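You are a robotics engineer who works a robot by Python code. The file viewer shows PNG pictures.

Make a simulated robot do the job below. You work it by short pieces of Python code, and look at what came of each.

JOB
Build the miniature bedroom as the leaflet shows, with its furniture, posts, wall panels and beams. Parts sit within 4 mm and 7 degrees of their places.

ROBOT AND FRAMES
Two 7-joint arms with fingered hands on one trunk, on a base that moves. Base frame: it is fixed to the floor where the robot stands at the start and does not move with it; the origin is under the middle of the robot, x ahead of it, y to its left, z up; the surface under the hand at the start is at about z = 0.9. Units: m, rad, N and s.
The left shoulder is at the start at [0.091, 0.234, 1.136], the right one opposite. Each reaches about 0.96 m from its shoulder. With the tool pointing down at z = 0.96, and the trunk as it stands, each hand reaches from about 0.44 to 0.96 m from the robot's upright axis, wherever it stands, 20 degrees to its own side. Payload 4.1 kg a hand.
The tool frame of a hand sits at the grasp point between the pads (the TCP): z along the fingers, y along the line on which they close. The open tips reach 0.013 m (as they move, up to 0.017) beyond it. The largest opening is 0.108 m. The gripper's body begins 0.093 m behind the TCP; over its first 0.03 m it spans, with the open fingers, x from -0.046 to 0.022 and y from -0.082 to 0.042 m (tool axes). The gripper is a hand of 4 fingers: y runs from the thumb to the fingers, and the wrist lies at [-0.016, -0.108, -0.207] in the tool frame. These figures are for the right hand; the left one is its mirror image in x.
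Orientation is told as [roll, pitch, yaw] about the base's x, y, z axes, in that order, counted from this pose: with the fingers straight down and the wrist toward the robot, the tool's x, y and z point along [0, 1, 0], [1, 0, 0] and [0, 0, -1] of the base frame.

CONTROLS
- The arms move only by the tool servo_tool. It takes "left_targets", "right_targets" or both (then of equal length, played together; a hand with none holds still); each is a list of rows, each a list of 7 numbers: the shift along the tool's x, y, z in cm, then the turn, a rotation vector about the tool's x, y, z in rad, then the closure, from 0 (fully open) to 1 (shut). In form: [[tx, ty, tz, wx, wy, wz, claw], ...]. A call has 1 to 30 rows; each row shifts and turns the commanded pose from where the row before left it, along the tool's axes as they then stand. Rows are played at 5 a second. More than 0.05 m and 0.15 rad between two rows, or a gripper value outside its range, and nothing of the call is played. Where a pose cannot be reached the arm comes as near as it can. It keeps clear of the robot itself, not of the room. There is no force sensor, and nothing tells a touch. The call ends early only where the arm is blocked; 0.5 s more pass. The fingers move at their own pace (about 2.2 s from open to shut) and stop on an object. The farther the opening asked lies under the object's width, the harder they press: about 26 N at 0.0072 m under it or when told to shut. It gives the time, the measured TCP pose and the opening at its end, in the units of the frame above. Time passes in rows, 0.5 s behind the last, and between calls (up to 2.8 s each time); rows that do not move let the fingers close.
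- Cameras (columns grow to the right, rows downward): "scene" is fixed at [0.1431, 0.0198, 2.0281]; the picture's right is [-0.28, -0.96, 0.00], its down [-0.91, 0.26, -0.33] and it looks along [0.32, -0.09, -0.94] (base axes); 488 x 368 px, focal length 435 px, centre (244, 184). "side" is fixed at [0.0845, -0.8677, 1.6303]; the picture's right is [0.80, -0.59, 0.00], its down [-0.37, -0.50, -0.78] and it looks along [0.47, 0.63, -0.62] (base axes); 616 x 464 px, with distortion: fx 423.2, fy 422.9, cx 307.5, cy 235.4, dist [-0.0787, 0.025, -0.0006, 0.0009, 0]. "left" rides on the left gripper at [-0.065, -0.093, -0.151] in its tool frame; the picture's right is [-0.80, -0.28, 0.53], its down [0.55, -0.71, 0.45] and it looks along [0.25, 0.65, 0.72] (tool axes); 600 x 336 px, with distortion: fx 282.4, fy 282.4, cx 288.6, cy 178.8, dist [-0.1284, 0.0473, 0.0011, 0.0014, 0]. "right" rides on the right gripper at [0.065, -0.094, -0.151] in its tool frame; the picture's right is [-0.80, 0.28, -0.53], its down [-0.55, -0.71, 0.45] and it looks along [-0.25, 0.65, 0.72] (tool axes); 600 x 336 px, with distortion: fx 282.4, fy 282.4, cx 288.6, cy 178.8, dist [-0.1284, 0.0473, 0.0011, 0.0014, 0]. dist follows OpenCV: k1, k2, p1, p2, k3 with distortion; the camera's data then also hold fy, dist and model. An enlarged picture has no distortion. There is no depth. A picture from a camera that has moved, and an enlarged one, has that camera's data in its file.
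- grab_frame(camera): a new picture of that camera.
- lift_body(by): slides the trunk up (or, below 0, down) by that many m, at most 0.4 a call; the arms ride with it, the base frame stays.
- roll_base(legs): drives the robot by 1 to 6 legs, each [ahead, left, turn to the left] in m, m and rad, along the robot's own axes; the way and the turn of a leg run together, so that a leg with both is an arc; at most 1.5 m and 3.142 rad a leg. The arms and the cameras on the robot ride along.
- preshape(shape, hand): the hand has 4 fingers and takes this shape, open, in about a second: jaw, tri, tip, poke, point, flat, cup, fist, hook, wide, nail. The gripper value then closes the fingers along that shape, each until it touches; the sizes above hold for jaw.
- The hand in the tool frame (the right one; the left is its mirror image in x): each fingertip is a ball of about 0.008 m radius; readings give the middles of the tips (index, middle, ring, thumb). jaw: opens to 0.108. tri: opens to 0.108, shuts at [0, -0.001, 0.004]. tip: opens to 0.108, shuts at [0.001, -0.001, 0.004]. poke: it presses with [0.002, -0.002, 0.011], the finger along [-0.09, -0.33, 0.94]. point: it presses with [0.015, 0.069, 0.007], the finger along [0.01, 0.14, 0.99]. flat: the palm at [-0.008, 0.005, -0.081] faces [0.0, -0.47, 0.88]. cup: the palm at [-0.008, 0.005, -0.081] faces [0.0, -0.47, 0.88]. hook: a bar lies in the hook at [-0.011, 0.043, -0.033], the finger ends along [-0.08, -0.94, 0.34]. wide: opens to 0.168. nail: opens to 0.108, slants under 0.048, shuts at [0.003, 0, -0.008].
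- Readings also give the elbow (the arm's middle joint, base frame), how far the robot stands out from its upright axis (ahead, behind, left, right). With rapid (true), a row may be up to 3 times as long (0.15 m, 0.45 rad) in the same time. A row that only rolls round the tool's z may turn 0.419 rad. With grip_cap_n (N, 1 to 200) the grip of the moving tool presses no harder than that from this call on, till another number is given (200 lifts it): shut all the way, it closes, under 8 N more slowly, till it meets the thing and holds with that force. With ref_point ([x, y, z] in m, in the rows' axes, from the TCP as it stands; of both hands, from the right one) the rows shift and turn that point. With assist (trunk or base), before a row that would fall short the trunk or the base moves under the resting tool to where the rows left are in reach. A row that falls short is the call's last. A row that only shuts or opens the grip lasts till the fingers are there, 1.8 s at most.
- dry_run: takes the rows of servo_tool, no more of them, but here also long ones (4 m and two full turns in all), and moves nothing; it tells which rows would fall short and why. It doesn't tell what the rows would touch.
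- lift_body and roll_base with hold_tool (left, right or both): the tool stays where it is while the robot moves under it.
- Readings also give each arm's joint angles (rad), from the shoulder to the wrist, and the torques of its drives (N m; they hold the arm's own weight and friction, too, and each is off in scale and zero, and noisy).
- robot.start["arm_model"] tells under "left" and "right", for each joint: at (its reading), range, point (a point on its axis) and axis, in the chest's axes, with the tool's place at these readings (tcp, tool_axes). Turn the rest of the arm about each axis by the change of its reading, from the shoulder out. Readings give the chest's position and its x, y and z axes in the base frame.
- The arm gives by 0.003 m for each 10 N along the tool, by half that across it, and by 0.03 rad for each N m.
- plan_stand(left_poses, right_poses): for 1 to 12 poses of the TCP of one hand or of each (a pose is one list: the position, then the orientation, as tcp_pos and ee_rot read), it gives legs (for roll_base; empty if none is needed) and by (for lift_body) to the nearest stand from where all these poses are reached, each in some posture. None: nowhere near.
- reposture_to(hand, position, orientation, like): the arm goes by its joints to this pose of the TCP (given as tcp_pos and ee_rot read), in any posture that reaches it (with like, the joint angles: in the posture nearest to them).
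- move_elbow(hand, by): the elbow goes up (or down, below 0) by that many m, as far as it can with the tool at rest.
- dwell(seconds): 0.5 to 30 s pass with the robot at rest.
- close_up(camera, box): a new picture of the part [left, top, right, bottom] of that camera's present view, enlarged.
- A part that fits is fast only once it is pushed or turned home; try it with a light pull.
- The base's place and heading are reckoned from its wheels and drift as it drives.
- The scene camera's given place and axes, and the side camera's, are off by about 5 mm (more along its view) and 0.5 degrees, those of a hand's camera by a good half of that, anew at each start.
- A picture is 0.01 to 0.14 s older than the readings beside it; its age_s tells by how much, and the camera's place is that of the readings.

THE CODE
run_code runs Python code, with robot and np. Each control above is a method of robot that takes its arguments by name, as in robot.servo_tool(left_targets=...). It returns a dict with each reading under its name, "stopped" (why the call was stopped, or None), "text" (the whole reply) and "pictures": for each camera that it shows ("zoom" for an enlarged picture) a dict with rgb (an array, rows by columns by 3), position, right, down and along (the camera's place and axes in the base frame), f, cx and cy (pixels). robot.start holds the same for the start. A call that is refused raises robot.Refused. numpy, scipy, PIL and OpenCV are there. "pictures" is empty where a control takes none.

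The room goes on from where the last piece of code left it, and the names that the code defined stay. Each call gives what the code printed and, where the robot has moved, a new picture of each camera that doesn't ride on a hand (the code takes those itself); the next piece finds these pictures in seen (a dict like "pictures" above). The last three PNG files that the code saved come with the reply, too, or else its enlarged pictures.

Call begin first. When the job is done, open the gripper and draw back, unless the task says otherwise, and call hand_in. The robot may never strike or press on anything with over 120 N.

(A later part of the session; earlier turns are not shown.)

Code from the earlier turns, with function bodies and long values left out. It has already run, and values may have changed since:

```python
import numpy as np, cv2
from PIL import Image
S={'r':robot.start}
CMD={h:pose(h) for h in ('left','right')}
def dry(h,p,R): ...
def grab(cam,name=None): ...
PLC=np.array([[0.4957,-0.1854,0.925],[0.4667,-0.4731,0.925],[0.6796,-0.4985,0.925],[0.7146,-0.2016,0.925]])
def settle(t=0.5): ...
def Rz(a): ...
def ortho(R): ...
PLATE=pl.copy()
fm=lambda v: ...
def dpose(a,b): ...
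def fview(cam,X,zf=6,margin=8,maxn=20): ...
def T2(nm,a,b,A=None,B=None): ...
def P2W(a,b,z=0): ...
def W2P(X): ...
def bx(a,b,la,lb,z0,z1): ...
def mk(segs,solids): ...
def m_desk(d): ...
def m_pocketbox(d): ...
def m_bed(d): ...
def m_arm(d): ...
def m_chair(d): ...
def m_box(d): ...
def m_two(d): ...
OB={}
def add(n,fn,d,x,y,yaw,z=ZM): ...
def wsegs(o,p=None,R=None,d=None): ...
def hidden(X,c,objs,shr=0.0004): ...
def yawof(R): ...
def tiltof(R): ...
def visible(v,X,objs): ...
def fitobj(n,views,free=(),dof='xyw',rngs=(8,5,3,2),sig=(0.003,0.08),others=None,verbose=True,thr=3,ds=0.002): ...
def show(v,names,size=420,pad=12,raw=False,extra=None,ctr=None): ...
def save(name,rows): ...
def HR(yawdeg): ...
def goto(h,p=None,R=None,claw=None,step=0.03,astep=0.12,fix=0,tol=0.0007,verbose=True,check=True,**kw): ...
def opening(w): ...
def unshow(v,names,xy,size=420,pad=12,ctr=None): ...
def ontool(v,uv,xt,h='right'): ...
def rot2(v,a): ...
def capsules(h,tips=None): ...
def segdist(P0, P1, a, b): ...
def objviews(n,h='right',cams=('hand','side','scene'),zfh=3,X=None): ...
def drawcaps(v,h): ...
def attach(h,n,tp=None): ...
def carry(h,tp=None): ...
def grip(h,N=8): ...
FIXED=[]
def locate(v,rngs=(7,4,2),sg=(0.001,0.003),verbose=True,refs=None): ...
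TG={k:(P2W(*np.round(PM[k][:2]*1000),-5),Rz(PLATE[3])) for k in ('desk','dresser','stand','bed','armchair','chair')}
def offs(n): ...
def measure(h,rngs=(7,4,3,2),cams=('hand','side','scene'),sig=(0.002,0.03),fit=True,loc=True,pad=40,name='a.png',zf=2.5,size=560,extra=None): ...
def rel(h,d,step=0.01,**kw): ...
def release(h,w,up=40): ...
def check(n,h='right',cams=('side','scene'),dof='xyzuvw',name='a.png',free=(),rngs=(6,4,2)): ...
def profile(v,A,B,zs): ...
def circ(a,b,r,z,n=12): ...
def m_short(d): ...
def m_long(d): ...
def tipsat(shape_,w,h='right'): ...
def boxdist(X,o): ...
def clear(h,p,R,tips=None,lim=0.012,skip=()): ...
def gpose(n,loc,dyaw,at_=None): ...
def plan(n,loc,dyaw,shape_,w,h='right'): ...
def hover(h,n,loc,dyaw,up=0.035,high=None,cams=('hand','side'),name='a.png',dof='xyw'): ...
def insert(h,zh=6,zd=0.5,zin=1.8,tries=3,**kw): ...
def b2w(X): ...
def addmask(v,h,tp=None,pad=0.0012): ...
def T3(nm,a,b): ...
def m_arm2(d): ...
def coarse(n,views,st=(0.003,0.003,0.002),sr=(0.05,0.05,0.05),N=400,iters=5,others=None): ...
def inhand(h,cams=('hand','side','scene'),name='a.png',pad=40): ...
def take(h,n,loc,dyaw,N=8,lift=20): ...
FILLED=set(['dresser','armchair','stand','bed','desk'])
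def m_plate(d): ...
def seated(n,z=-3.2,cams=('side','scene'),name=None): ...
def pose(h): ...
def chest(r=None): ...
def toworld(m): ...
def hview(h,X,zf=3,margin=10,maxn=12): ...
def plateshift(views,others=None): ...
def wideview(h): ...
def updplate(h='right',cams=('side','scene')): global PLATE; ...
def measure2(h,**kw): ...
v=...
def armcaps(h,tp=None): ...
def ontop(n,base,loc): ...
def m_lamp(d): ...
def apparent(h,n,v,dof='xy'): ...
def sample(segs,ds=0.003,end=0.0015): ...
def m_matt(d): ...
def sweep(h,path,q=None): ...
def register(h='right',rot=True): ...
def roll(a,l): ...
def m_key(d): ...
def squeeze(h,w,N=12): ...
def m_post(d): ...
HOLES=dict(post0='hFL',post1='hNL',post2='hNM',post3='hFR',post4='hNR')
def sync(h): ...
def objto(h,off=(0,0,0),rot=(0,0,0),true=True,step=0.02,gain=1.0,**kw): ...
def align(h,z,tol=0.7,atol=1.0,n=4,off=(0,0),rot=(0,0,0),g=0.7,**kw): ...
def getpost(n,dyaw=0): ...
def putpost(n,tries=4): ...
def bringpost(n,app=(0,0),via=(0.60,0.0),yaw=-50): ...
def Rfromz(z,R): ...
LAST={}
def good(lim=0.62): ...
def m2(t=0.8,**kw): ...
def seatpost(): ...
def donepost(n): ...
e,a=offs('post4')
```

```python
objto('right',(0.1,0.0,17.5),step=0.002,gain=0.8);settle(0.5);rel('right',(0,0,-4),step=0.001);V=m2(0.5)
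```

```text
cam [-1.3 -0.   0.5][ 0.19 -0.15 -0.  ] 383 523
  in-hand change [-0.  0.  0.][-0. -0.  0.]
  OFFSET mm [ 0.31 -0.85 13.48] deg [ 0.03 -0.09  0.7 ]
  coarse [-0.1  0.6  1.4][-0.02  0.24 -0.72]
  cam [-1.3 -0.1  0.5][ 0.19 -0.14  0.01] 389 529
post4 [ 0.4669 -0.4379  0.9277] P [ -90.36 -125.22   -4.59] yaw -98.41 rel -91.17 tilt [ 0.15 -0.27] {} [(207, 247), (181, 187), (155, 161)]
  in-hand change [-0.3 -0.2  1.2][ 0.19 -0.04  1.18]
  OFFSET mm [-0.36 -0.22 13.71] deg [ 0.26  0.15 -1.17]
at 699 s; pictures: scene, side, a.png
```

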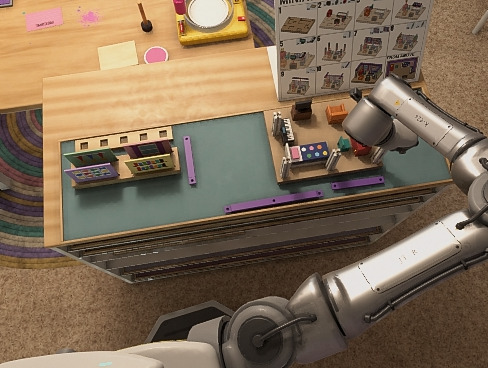

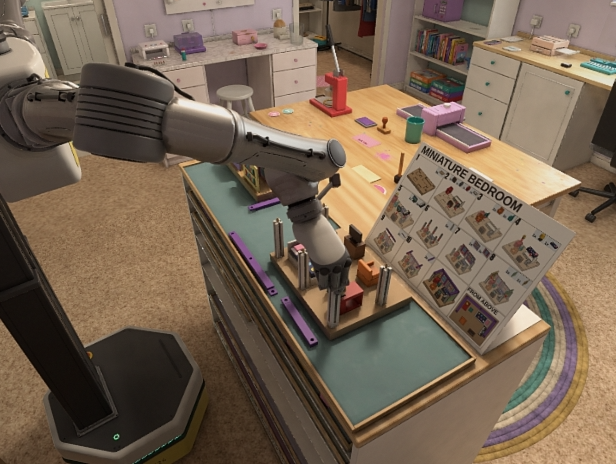

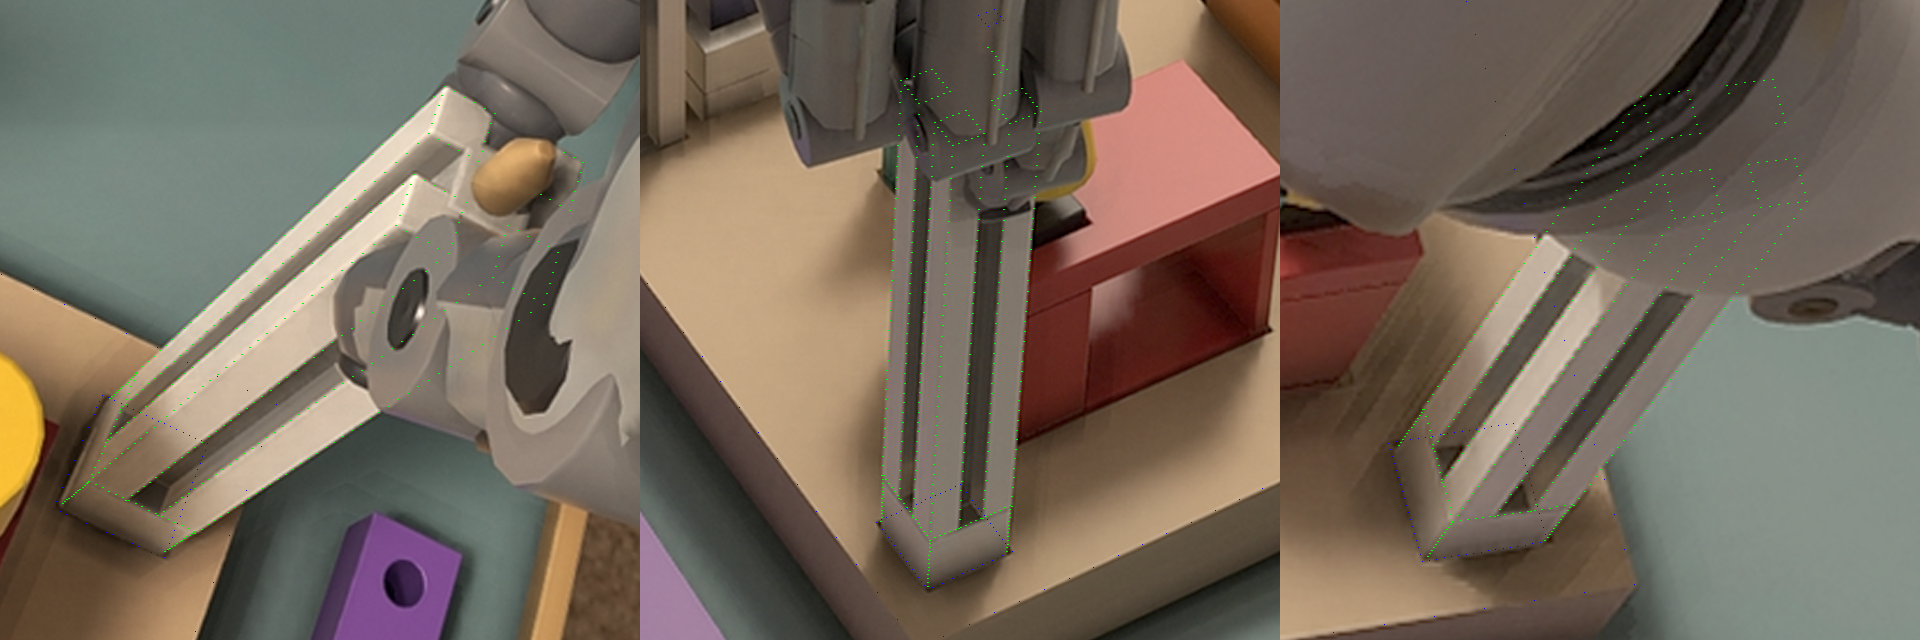

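```python
V=seatpost()
```

```text
cam [ 1.   0.2 -0.2][-0.3   0.22  0.22] 87 174
  in-hand change [0. 0. 0.][ 0. -0. -0.]
  OFFSET mm [0.97 1.94 1.55] deg [-0.21  0.42 -0.45]
  coarse [-1.5 -2.   3. ][ 0.05  0.07 -0.36]
  cam [ 1.   0.2 -0.3][-0.34  0.2   0.26] 91 180
post4 [ 0.4669 -0.4378  0.917 ] P [ -90.4  -125.16  -15.31] yaw -99.21 rel -91.97 tilt [0.34 0.04] {} [(121, 218), (176, 181), (132, 139)]
  in-hand change [-0.2 -0.1  1.5][0.06 0.09 1.21]
  OFFSET mm [-0.4  -0.16  2.99] deg [-0.04  0.34 -1.97]
  cam [-0.3 -0.6 -0. ][ 0.05 -0.15  0.03] 101 175
  in-hand change [-0. -0.  0.][-0.  0.  0.]
  OFFSET mm [-1.19  0.67  0.92] deg [ 0.11 -0.2  -1.4 ]
  coarse [1.  0.4 5.4][-0.26 -0.01  3.23]
  cam [-0.3 -0.6  0. ][ 0.03 -0.15  0.03] 101 173
post4 [ 0.4673 -0.4368  0.9191] P [ -90.13 -124.08  -13.22] yaw -94.88 rel -87.64 tilt [-0.39 -0.12] {} [(105, 219), (110, 164), (72, 106)]
  in-hand change [-0.1 -0.1  1.2][ 0.32  0.16 -0.52]
  OFFSET mm [-0.13  0.92  5.08] deg [ 0.11 -0.4   2.36]
LOST? 0.59
Traceback (most recent call last):
  File "code129", line 1, in <module>
    V=seatpost()
  File "code122", line 7, in seatpost
    return m2(0.5)
  File "code118", line 10, in m2
    assert good();return V
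           ~~~~^^
AssertionError
at 703 s; pictures: scene, side, a.png
```

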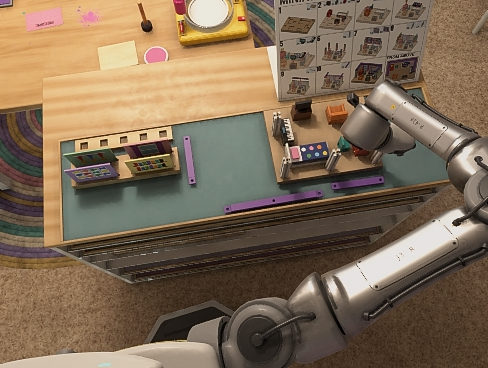

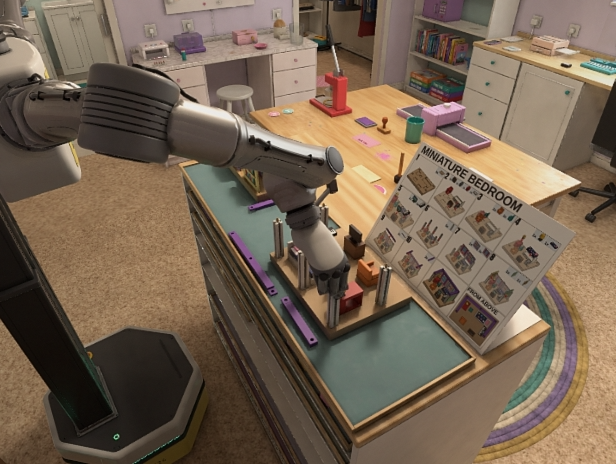

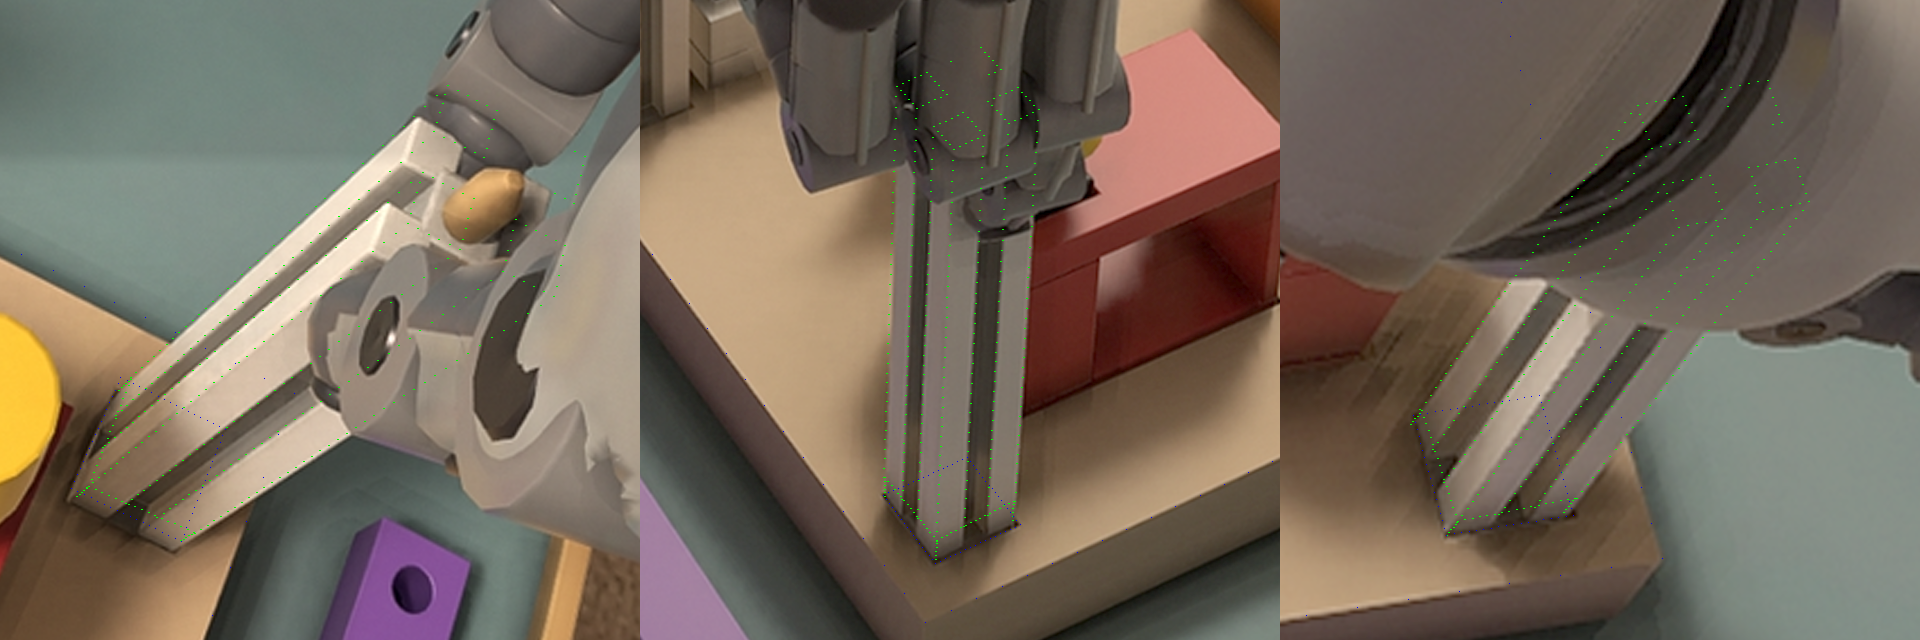

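```python
OB['post4']['p'],OB['post4']['R']=TG['post4'][0].copy(),TG['post4'][1].copy()
fitobj('post4',V[1:],dof='xyzuvw',rngs=(3,2,2),sig=(0.002,0.03)) if False else None
V=check('post4',cams=('hand','side','scene'),rngs=(4,3,2))
```

```text
post4 [ 0.4671 -0.4375  0.9139] P [ -90.21 -124.82  -18.4 ] yaw -97.83 rel -90.59 tilt [-0.09  0.24] {} [(30, 60), (171, 176), (111, 114)]
  OFFSET mm [-0.21  0.18 -0.1 ] deg [-0.24 -0.09 -0.59]
at 703 s; pictures: a.png
```

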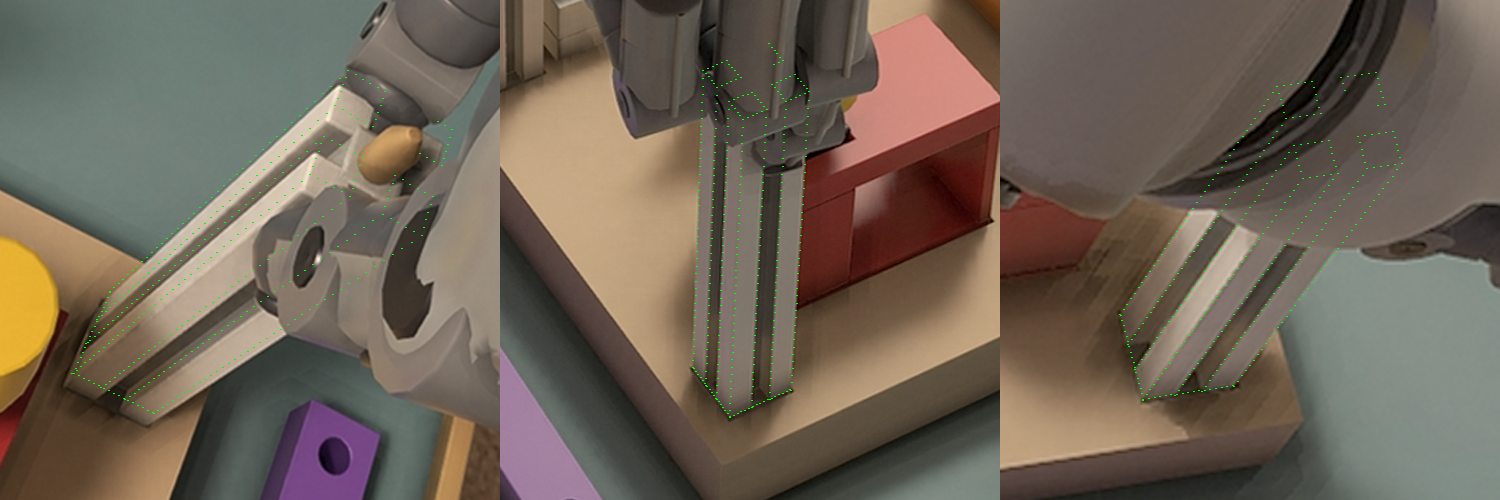

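```python
print(fm(dpose(pose('right'),CMD['right'])),S['r']['right_gripper_width'],S['r']['robot x, y, heading'] if 'robot x, y, heading' in S['r'] else None)
release('right',34,85)
goto('right',[0.62,0.10,1.16],HR(-7.3))
FIXED.append('post4');FILLED.add(HOLES['post4'])
V=updplate();ims=[]
for n in ['post0','post1','post2','post3','post4']:
    V=check(n,name=None,rngs=(4,3,2));ims.append([show(v,n,380,25) for v in V])
save('a.png',[[i[0] for i in ims],[i[1] for i in ims]])
```

```text
[1.4 0.7 1.2][-0.12  0.17  0.22] 0.0075 [0.038, 0.2274, 0.008]
open 0.0361
right [0.6199 0.1    1.1581] yaw -7.2 err [-0.1 -0.  -1.9][0.01 0.11 0.14] w 0.0354 q [ 1.9   1.01 -1.73  1.97 -1.91  1.17 -1.54]
plate [ 0.5712 -0.3222  0.9323] P [-1.51  2.69  0.  ] yaw -5.49 rel 1.75 tilt [0. 0.] {} [(60, 66), (24, 27)]
post0 [ 0.6186 -0.2001  0.9139] P [ 35.52 126.02 -18.42] yaw -6.31 rel -0.82 tilt [-0.08  0.1 ] {} [(72, 92), (122, 162)]
  OFFSET mm [ 0.52  1.02 -0.12] deg [-0.1  -0.08 -0.82]
post1 [ 0.4938 -0.1883  0.9145] P [-89.82 125.88 -17.76] yaw -5.85 rel -0.36 tilt [-0.07 -0.15] {} [(139, 194), (0, 0)]
  OFFSET mm [0.18 0.88 0.53] deg [ 0.15 -0.07 -0.36]
post2 [ 0.4796 -0.3156  0.9161] P [-91.74  -2.22 -16.26] yaw -98.22 rel -92.73 tilt [0.21 0.26] {} [(133, 188), (0, 0)]
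  OFFSET mm [-1.74 -2.22  2.04] deg [-0.27  0.2  -2.73]
post3 [ 0.5944 -0.449   0.9141] P [  35.2  -124.06  -18.26] yaw -96.65 rel -91.17 tilt [-0.03  0.04] {} [(144, 191), (125, 126)]
  OFFSET mm [0.2  0.94 0.04] deg [-0.04 -0.03 -1.17]
post4 [ 0.4701 -0.4375  0.914 ] P [ -89.64 -124.46  -18.35] yaw -99.76 rel -94.27 tilt [-0.01  0.12] {} [(102, 137), (162, 223)]
  OFFSET mm [ 0.36  0.54 -0.05] deg [-0.12 -0.01 -4.27]
at 713 s; pictures: scene, side, a.png
```

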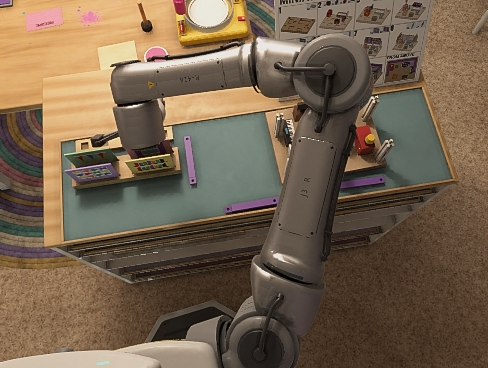

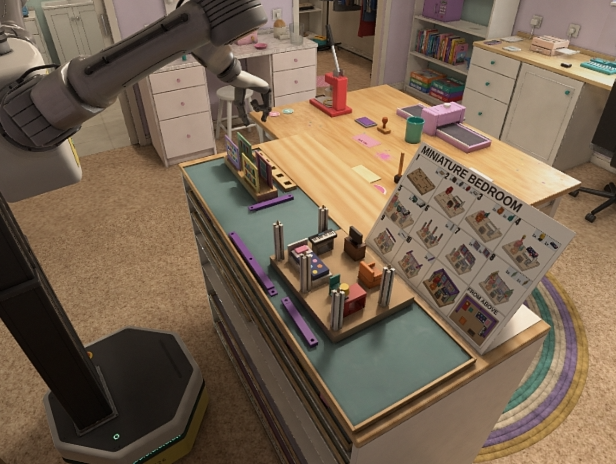

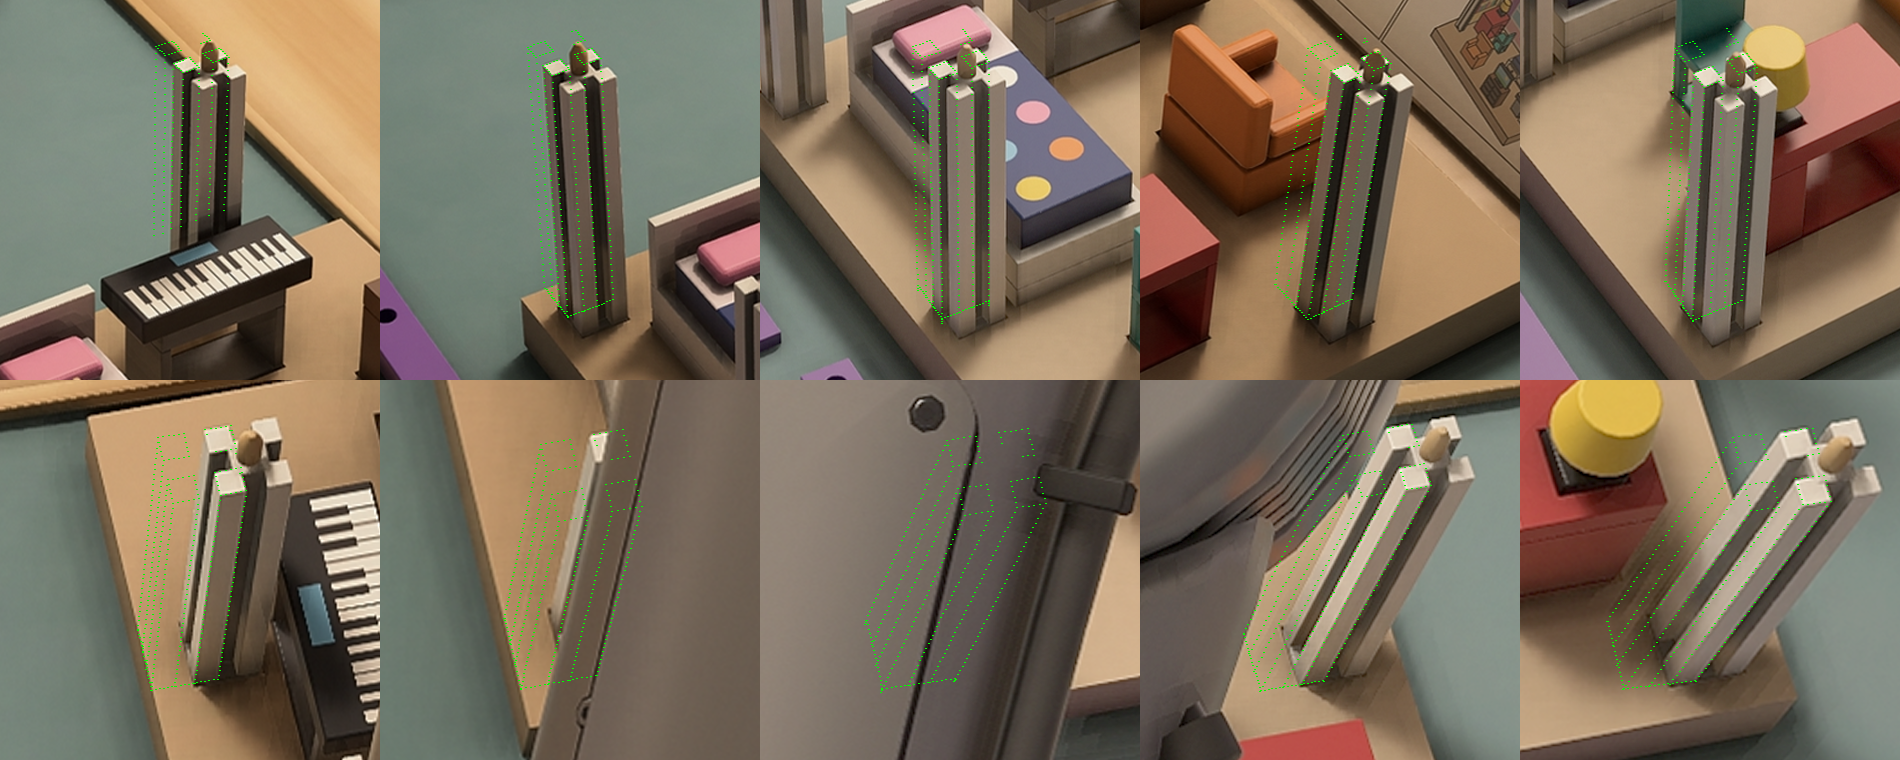

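```python
goto('right',[0.72,0.28,1.17],HR(-7.3))
print(PLC.shape)
V=[addmask(fview(c,PLC,4),'right') for c in ('side','scene')]
save('a.png',[[show(v,['plate','post0','post1','post2','post3','post4'],950,20) for v in V]])
```

```text
right [0.7171 0.281  1.171 ] yaw -7.2 err [-2.9  1.   1. ][0.02 0.17 0.14] w 0.0354 q [ 1.9   0.51 -1.65  1.35 -1.78  1.21 -1.7 ]
(4, 3)
at 715 s; pictures: scene, side, a.png
```

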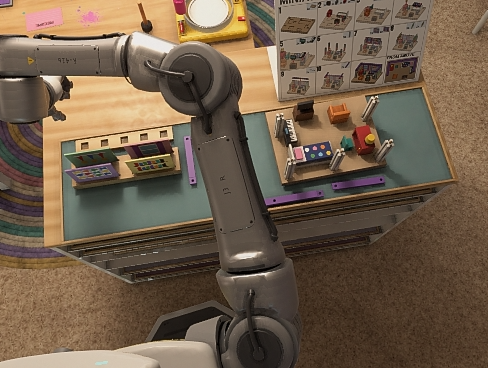

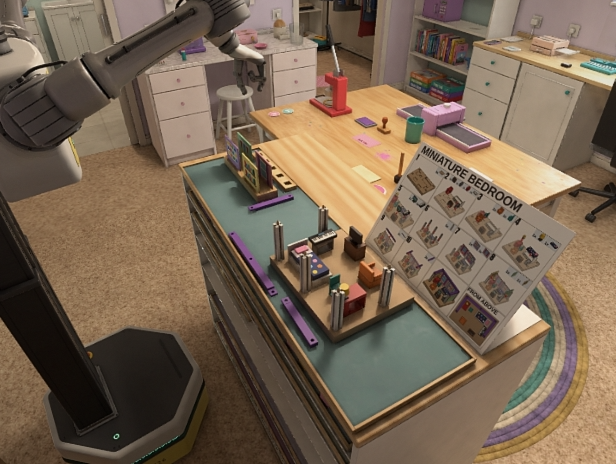

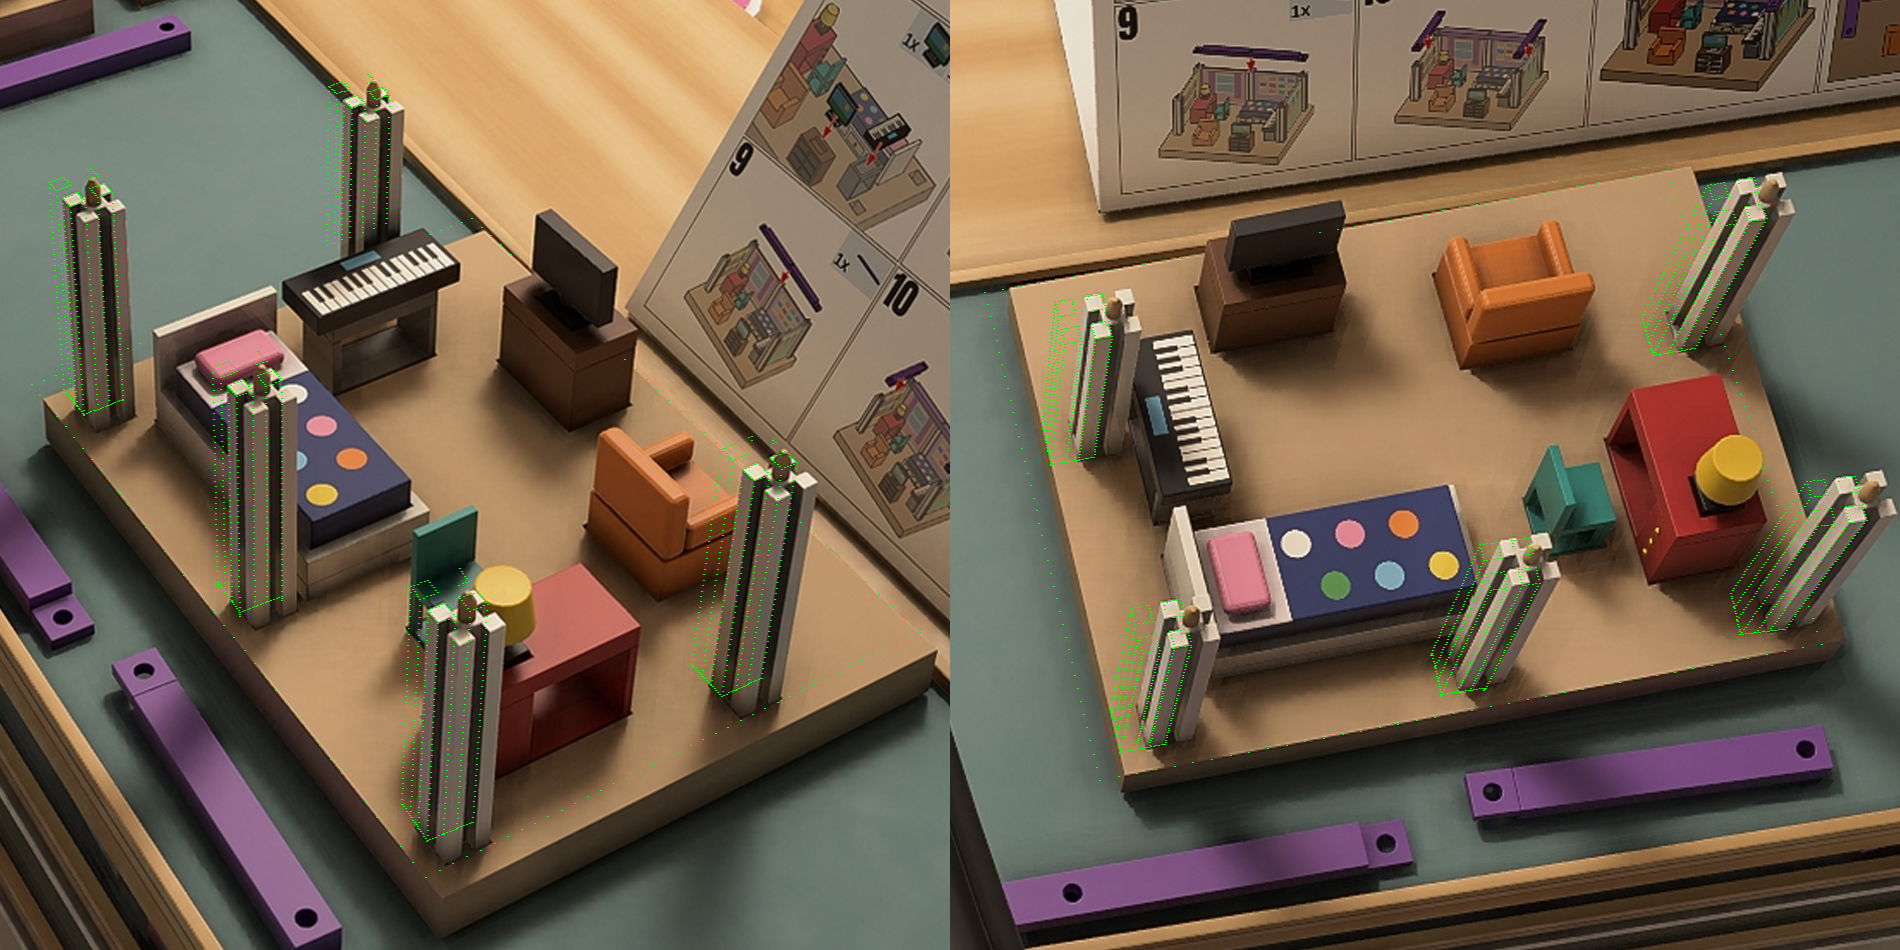

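```python
def setplate(p,R):
    global PLATE
    o=OB['plate'];dR=R@o['R'].T;p0=o['p'].copy()
    for n in FIXED: OB[n]['p']=p+dR@(OB[n]['p']-p0);OB[n]['R']=dR@OB[n]['R']
    for n in TG: TG[n]=(p+dR@(TG[n][0]-p0),dR@TG[n][1])
    o['p'],o['R']=p,R;PLATE=np.r_[p,np.radians(yawof(R))]
print(FIXED,list(TG))
for n in ['post0','post1','post2','post3','post4']: OB[n]['p'],OB[n]['R']=TG[n][0].copy(),TG[n][1].copy()
setplate(OB['plate']['p']+Rz(PLATE[3])@np.array([0,-0.0115,0]),OB['plate']['R'].copy())
PLC=np.array([P2W(a,b,0) for a,b in [(-125,-165),(-125,165),(125,165),(125,-165)]]);print(PLC)
V=updplate();V=updplate();print(PLATE,np.degrees(PLATE[3]))
save('a.png',[[show(v,['plate','post0','post1','post2','post3','post4'],950,20) for v in V]])
```

```text
['desk', 'dresser', 'stand', 'bed', 'armchair', 'chair', 'lamp', 'matt', 'tv', 'key', 'post0', 'post1', 'post2', 'post3', 'post4'] ['desk', 'dresser', 'stand', 'bed', 'armchair', 'chair', 'lamp', 'matt', 'tv', 'key', 'post0', 'post1', 'post2', 'post3', 'post4']
[[ 0.4299 -0.4859  0.9323]
 [ 0.4614 -0.1574  0.9323]
 [ 0.7103 -0.1813  0.9323]
 [ 0.6787 -0.5098  0.9323]]
plate [ 0.5702 -0.3323  0.9323] P [0.02 1.31 0.  ] yaw -5.5 rel -0.01 tilt [0. 0.] {} [(106, 107), (137, 137)]
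plate [ 0.5702 -0.3323  0.9323] P [ 0. -0.  0.] yaw -5.5 rel -0.0 tilt [0. 0.] {} [(107, 108), (137, 137)]
[ 0.5702 -0.3323  0.9323 -0.096 ] -5.500596344311982
at 715 s; pictures: a.png
```

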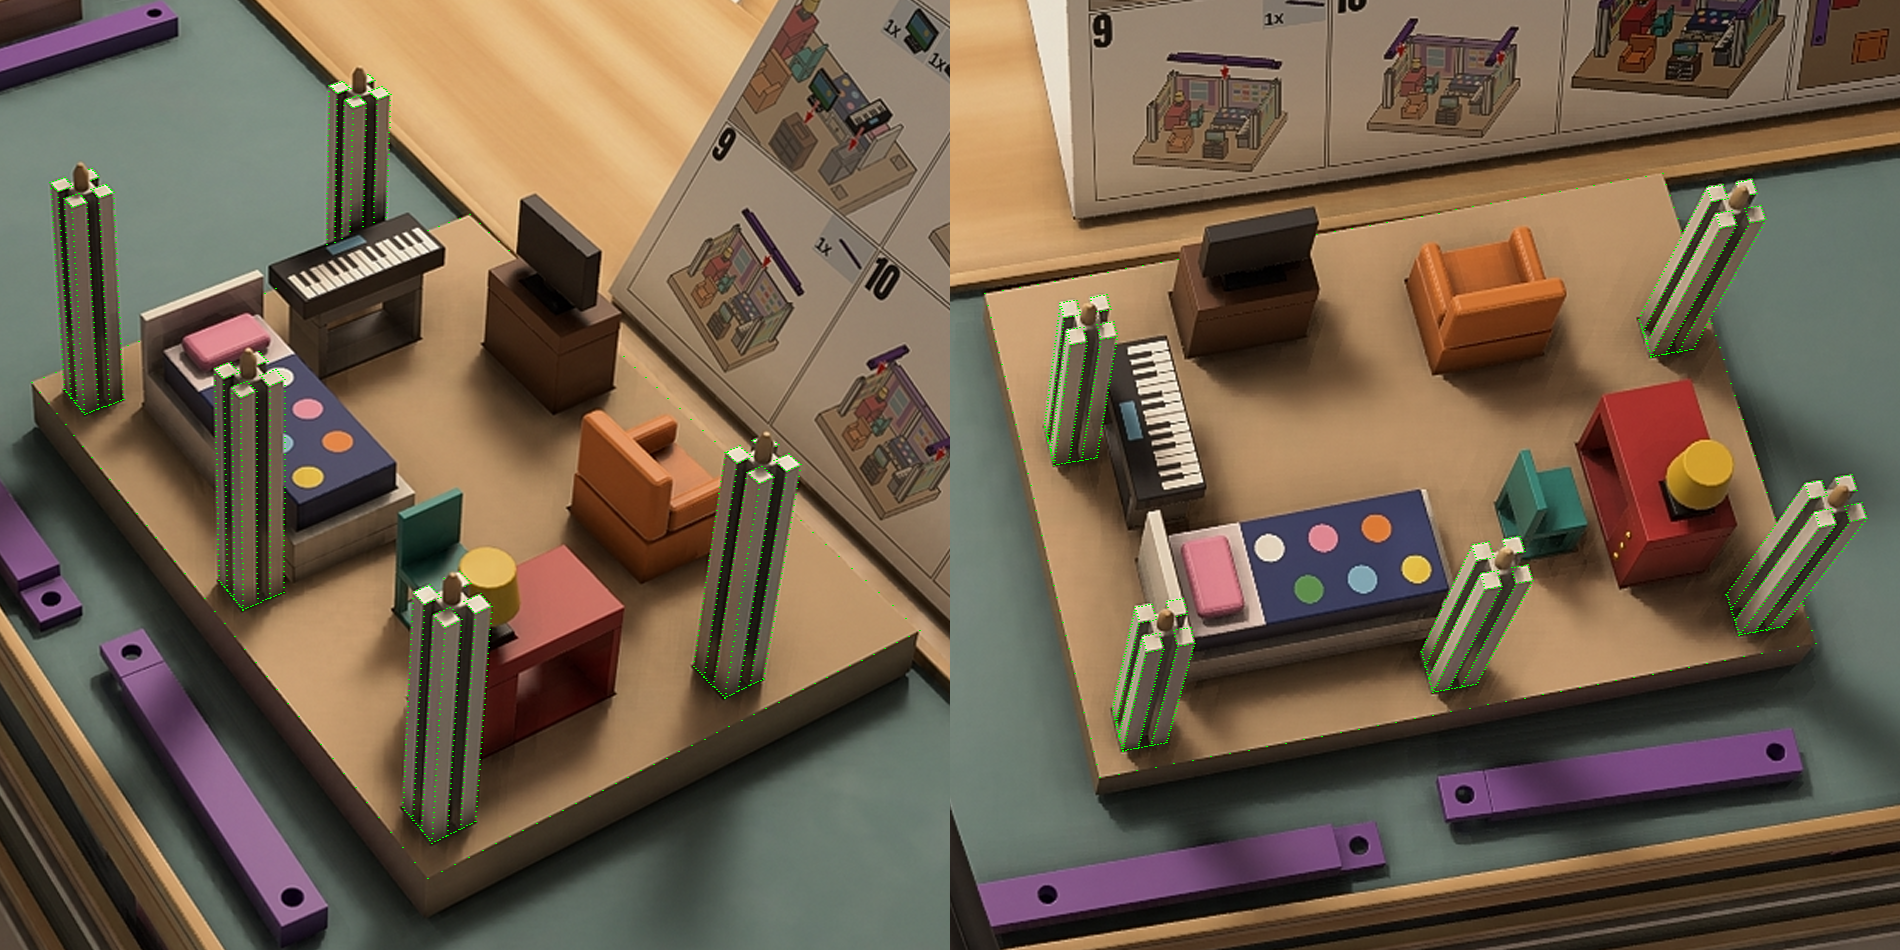

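```python
VV=[addmask(fview(c,np.r_[PLC,PLC+[0,0,0.12]],5,maxn=30),'right') for c in ('side','scene')]
res={}
for n in FIXED:
    fitobj(n,VV,dof='xyzuvw',rngs=(4,3,2),sig=(0.002,0.03),verbose=False);e,a=offs(n);print(n,e.round(1),a.round(1),LAST['st'])
```

```text
desk [0.2 0.1 0.4] [-0.   0.2 -0.3] [(81, 105), (164, 167)]
dresser [-0.4 -0.7  0.2] [-0.2  0.2 -0.6] [(115, 121), (117, 124)]
stand [ 0.5 -0.  -0.1] [-0.  -0.9 -1. ] [(66, 68), (25, 31)]
bed [ 0.1 -0.   0.4] [ 0.  -0.1  0.2] [(199, 210), (170, 187)]
armchair [-0.3 -0.9 -0.4] [-0.2  1.1 -0.4] [(138, 183), (196, 224)]
chair [0.5 0.2 0.6] [-0.6 -0.4 -0.4] [(74, 85), (118, 124)]
lamp [0.7 0.1 0.2] [ 0.2 -0.1 -1. ] [(40, 43), (56, 68)]
matt [0.3 0.1 0.9] [-0.2  0.2 -0.2] [(165, 180), (205, 251)]
tv [-0.1 -0.6  0. ] [-0.6  0.8 -0.2] [(94, 115), (102, 116)]
key [0.7 0.5 1. ] [-0.8 -0.1 -0. ] [(178, 211), (154, 186)]
post0 [0.2 0.  0.1] [-0.  -0.  -0.2] [(207, 213), (319, 341)]
post1 [ 0.2 -0.1  0.1] [ 0.  -0.  -0.1] [(300, 315), (326, 344)]
post2 [-0.2  0.   0.1] [-0.  -0.   0.2] [(304, 312), (326, 343)]
post3 [ 0. -0.  0.] [-0.  -0.  -0.1] [(288, 291), (322, 337)]
post4 [-0.2 -0.   0.1] [-0.  0.  0.] [(289, 295), (323, 334)]
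at 715 s; pictures: 3077_zoom.png, 3078_zoom.png, 3079_zoom.png
```

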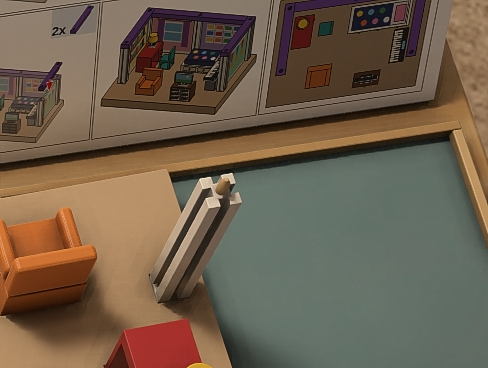

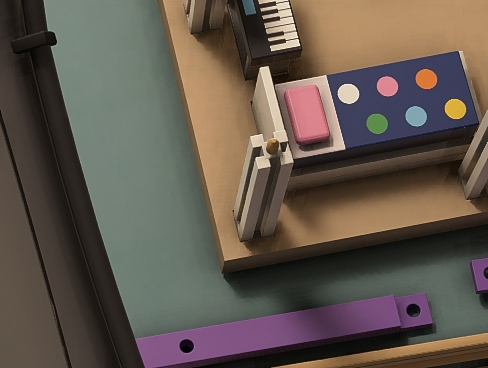

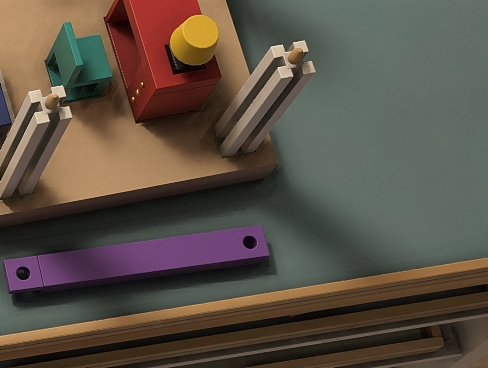

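```python
sweep('right',[([0.70,0.30,1.15],-70),([0.69,0.27,1.13],-140)])
for n in ['yellow','pink','purple','green','prack','rack']: print(n,OB[n]['p'],yawof(OB[n]['R']),OB[n]['d'])
goto('right',[0.70,0.30,1.15],HR(-70));goto('right',[0.69,0.27,1.13],HR(-140))
v=grab('right');Image.fromarray(v['rgb']).resize((1200,672),Image.BICUBIC).save('a.png')
```

```text
[0.7, 0.3, 1.15] -70 [ 1.9   0.14 -1.71  0.79 -1.56  1.78 -0.99]
fail [0.69, 0.27, 1.13] -140 0.64 [ 1.89 -0.09 -2.54  0.29 -0.59  1.98 -0.68]
yellow [0.6135 0.1406 0.9163] -7.15384940655611 {'la': np.float64(3.841519756458763), 'lb': np.float64(114.49927762638106), 'h': np.float64(100.29649435694546)}
pink [0.657  0.1351 0.9163] -7.247017784766811 {'la': np.float64(3.760858056755712), 'lb': np.float64(114.69739102890607), 'h': np.float64(100.21996761832534)}
purple [0.6323 0.2894 0.9163] -7.13714690167037 {'la': np.float64(3.7963750723805005), 'lb': np.float64(114.40967398212673), 'h': np.float64(100.16865094015932)}
green [0.6762 0.2841 0.9163] -7.112402927989919 {'la': np.float64(3.700520981664427), 'lb': np.float64(114.3978354756058), 'h': np.float64(100.14709932637767)}
prack [0.726  0.1946 0.91  ] -7.267208079178396 {'la': 38, 'lb': 256, 'h': 15}
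rack [0.6443 0.2103 0.91  ] -7.267208079178396 {'la': 69, 'lb': 290, 'h': 24.2}
right [0.6989 0.2999 1.1492] yaw -70.0 err [-1.1 -0.1 -0.8][ 0.09 -0.09 -0.01] w 0.0354 q [ 1.9   0.15 -1.7   0.83 -1.57  1.78 -0.97]
Traceback (most recent call last):
  File "code135", line 3, in <module>
    goto('right',[0.70,0.30,1.15],HR(-70));goto('right',[0.69,0.27,1.13],HR(-140))
                                           ~~~~^^^^^^^^^^^^^^^^^^^^^^^^^^^^^^^^^^^
  File "code30", line 11, in goto
    if 'every row' not in t: raise RuntimeError(t)
                             ^^^^^^^^^^^^^^^^^^^^^
RuntimeError: right hand would fall short: row 7, 8, 9 (row 7: joint 3, 6 at its end (1 is at the shoulder); short by 0.003 m and 0.122 rad; no clear posture reaches the last pose from here; it does with the base 0.1 m ahead and 0.0 to the left; it does with the tool turned by [0.175, -0.192, 0.0] rad about the base axes; with assist the robot looks for a place from which the rows are in reach)
at 717 s; pictures: scene, side
```

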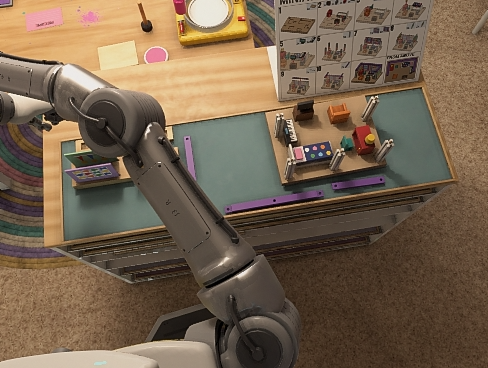

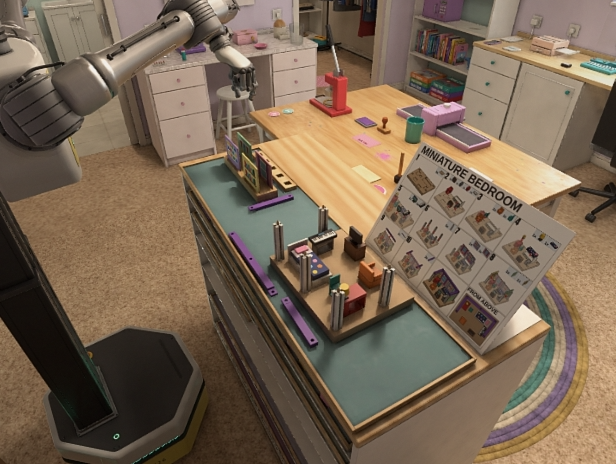

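```python
sweep('right',[([0.64,0.10,1.13],-70),([0.64,0.08,1.11],-150),([0.65,0.08,1.10],-200)])
print(dry('right',[0.64,0.10,1.13],HR(-70))['text'][:200])
```

```text
[0.64, 0.1, 1.13] -70 [ 1.85  0.69 -1.77  1.57 -1.63  1.68 -0.75]
[0.64, 0.08, 1.11] -150 [ 1.67  0.62 -1.75  1.07 -1.08  1.92  0.17]
[0.65, 0.08, 1.1] -200 [ 1.55  0.72 -1.69  1.02 -0.77  1.71  0.85]
every row is in reach
right fingertips at the last pose, as now bent (base frame): [[0.649, 0.084, 1.128], [0.63, 0.108, 1.183], [0.613, 0.105, 1.192], [0.63, 0.13, 1.129]]
at 717 s; pictures: scene, side
```

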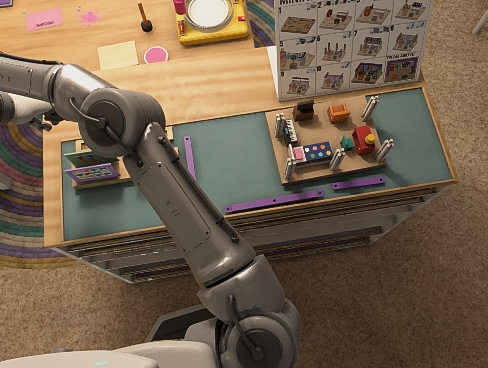

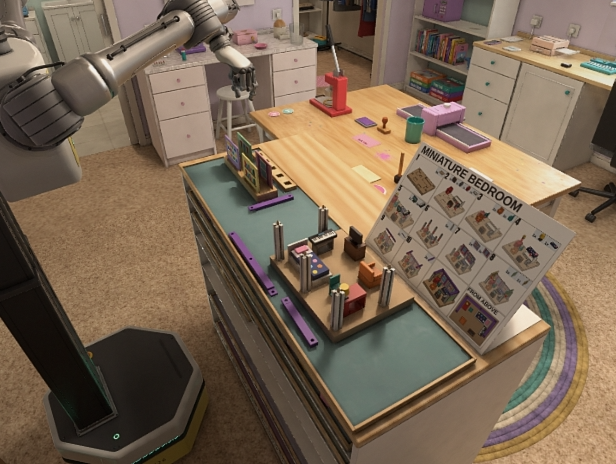

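```python
goto('right',[0.64,0.10,1.13],HR(-70));goto('right',[0.64,0.08,1.11],HR(-150));goto('right',[0.69,0.08,1.09],HR(-215))
X=np.concatenate([wsegs(OB[n]).reshape(-1,3) for n in ['yellow','pink','purple','green']])
v=hview('right',X,2.5)
save('a.png',[[show(v,['yellow','pink','purple','green'],1100,20,raw=True)]])
```

```text
right [0.6399 0.0979 1.1321] yaw -69.7 err [-0.1 -2.1  2.1][0.18 0.01 0.27] w 0.0354 q [ 1.87  0.7  -1.78  1.59 -1.62  1.67 -0.74]
right [0.6412 0.0809 1.1111] yaw -150.1 err [1.2 0.9 1.1][-0.21  0.14 -0.06] w 0.0354 q [ 1.74  0.61 -1.91  1.09 -0.96  1.84  0.14]
right [0.6898 0.0806 1.0917] yaw 145.4 err [-0.2  0.6  1.7][0.   0.21 0.36] w 0.0354 q [ 1.58  0.68 -1.86  0.88 -0.57  1.61  0.92]
at 725 s; pictures: scene, side, a.png
```

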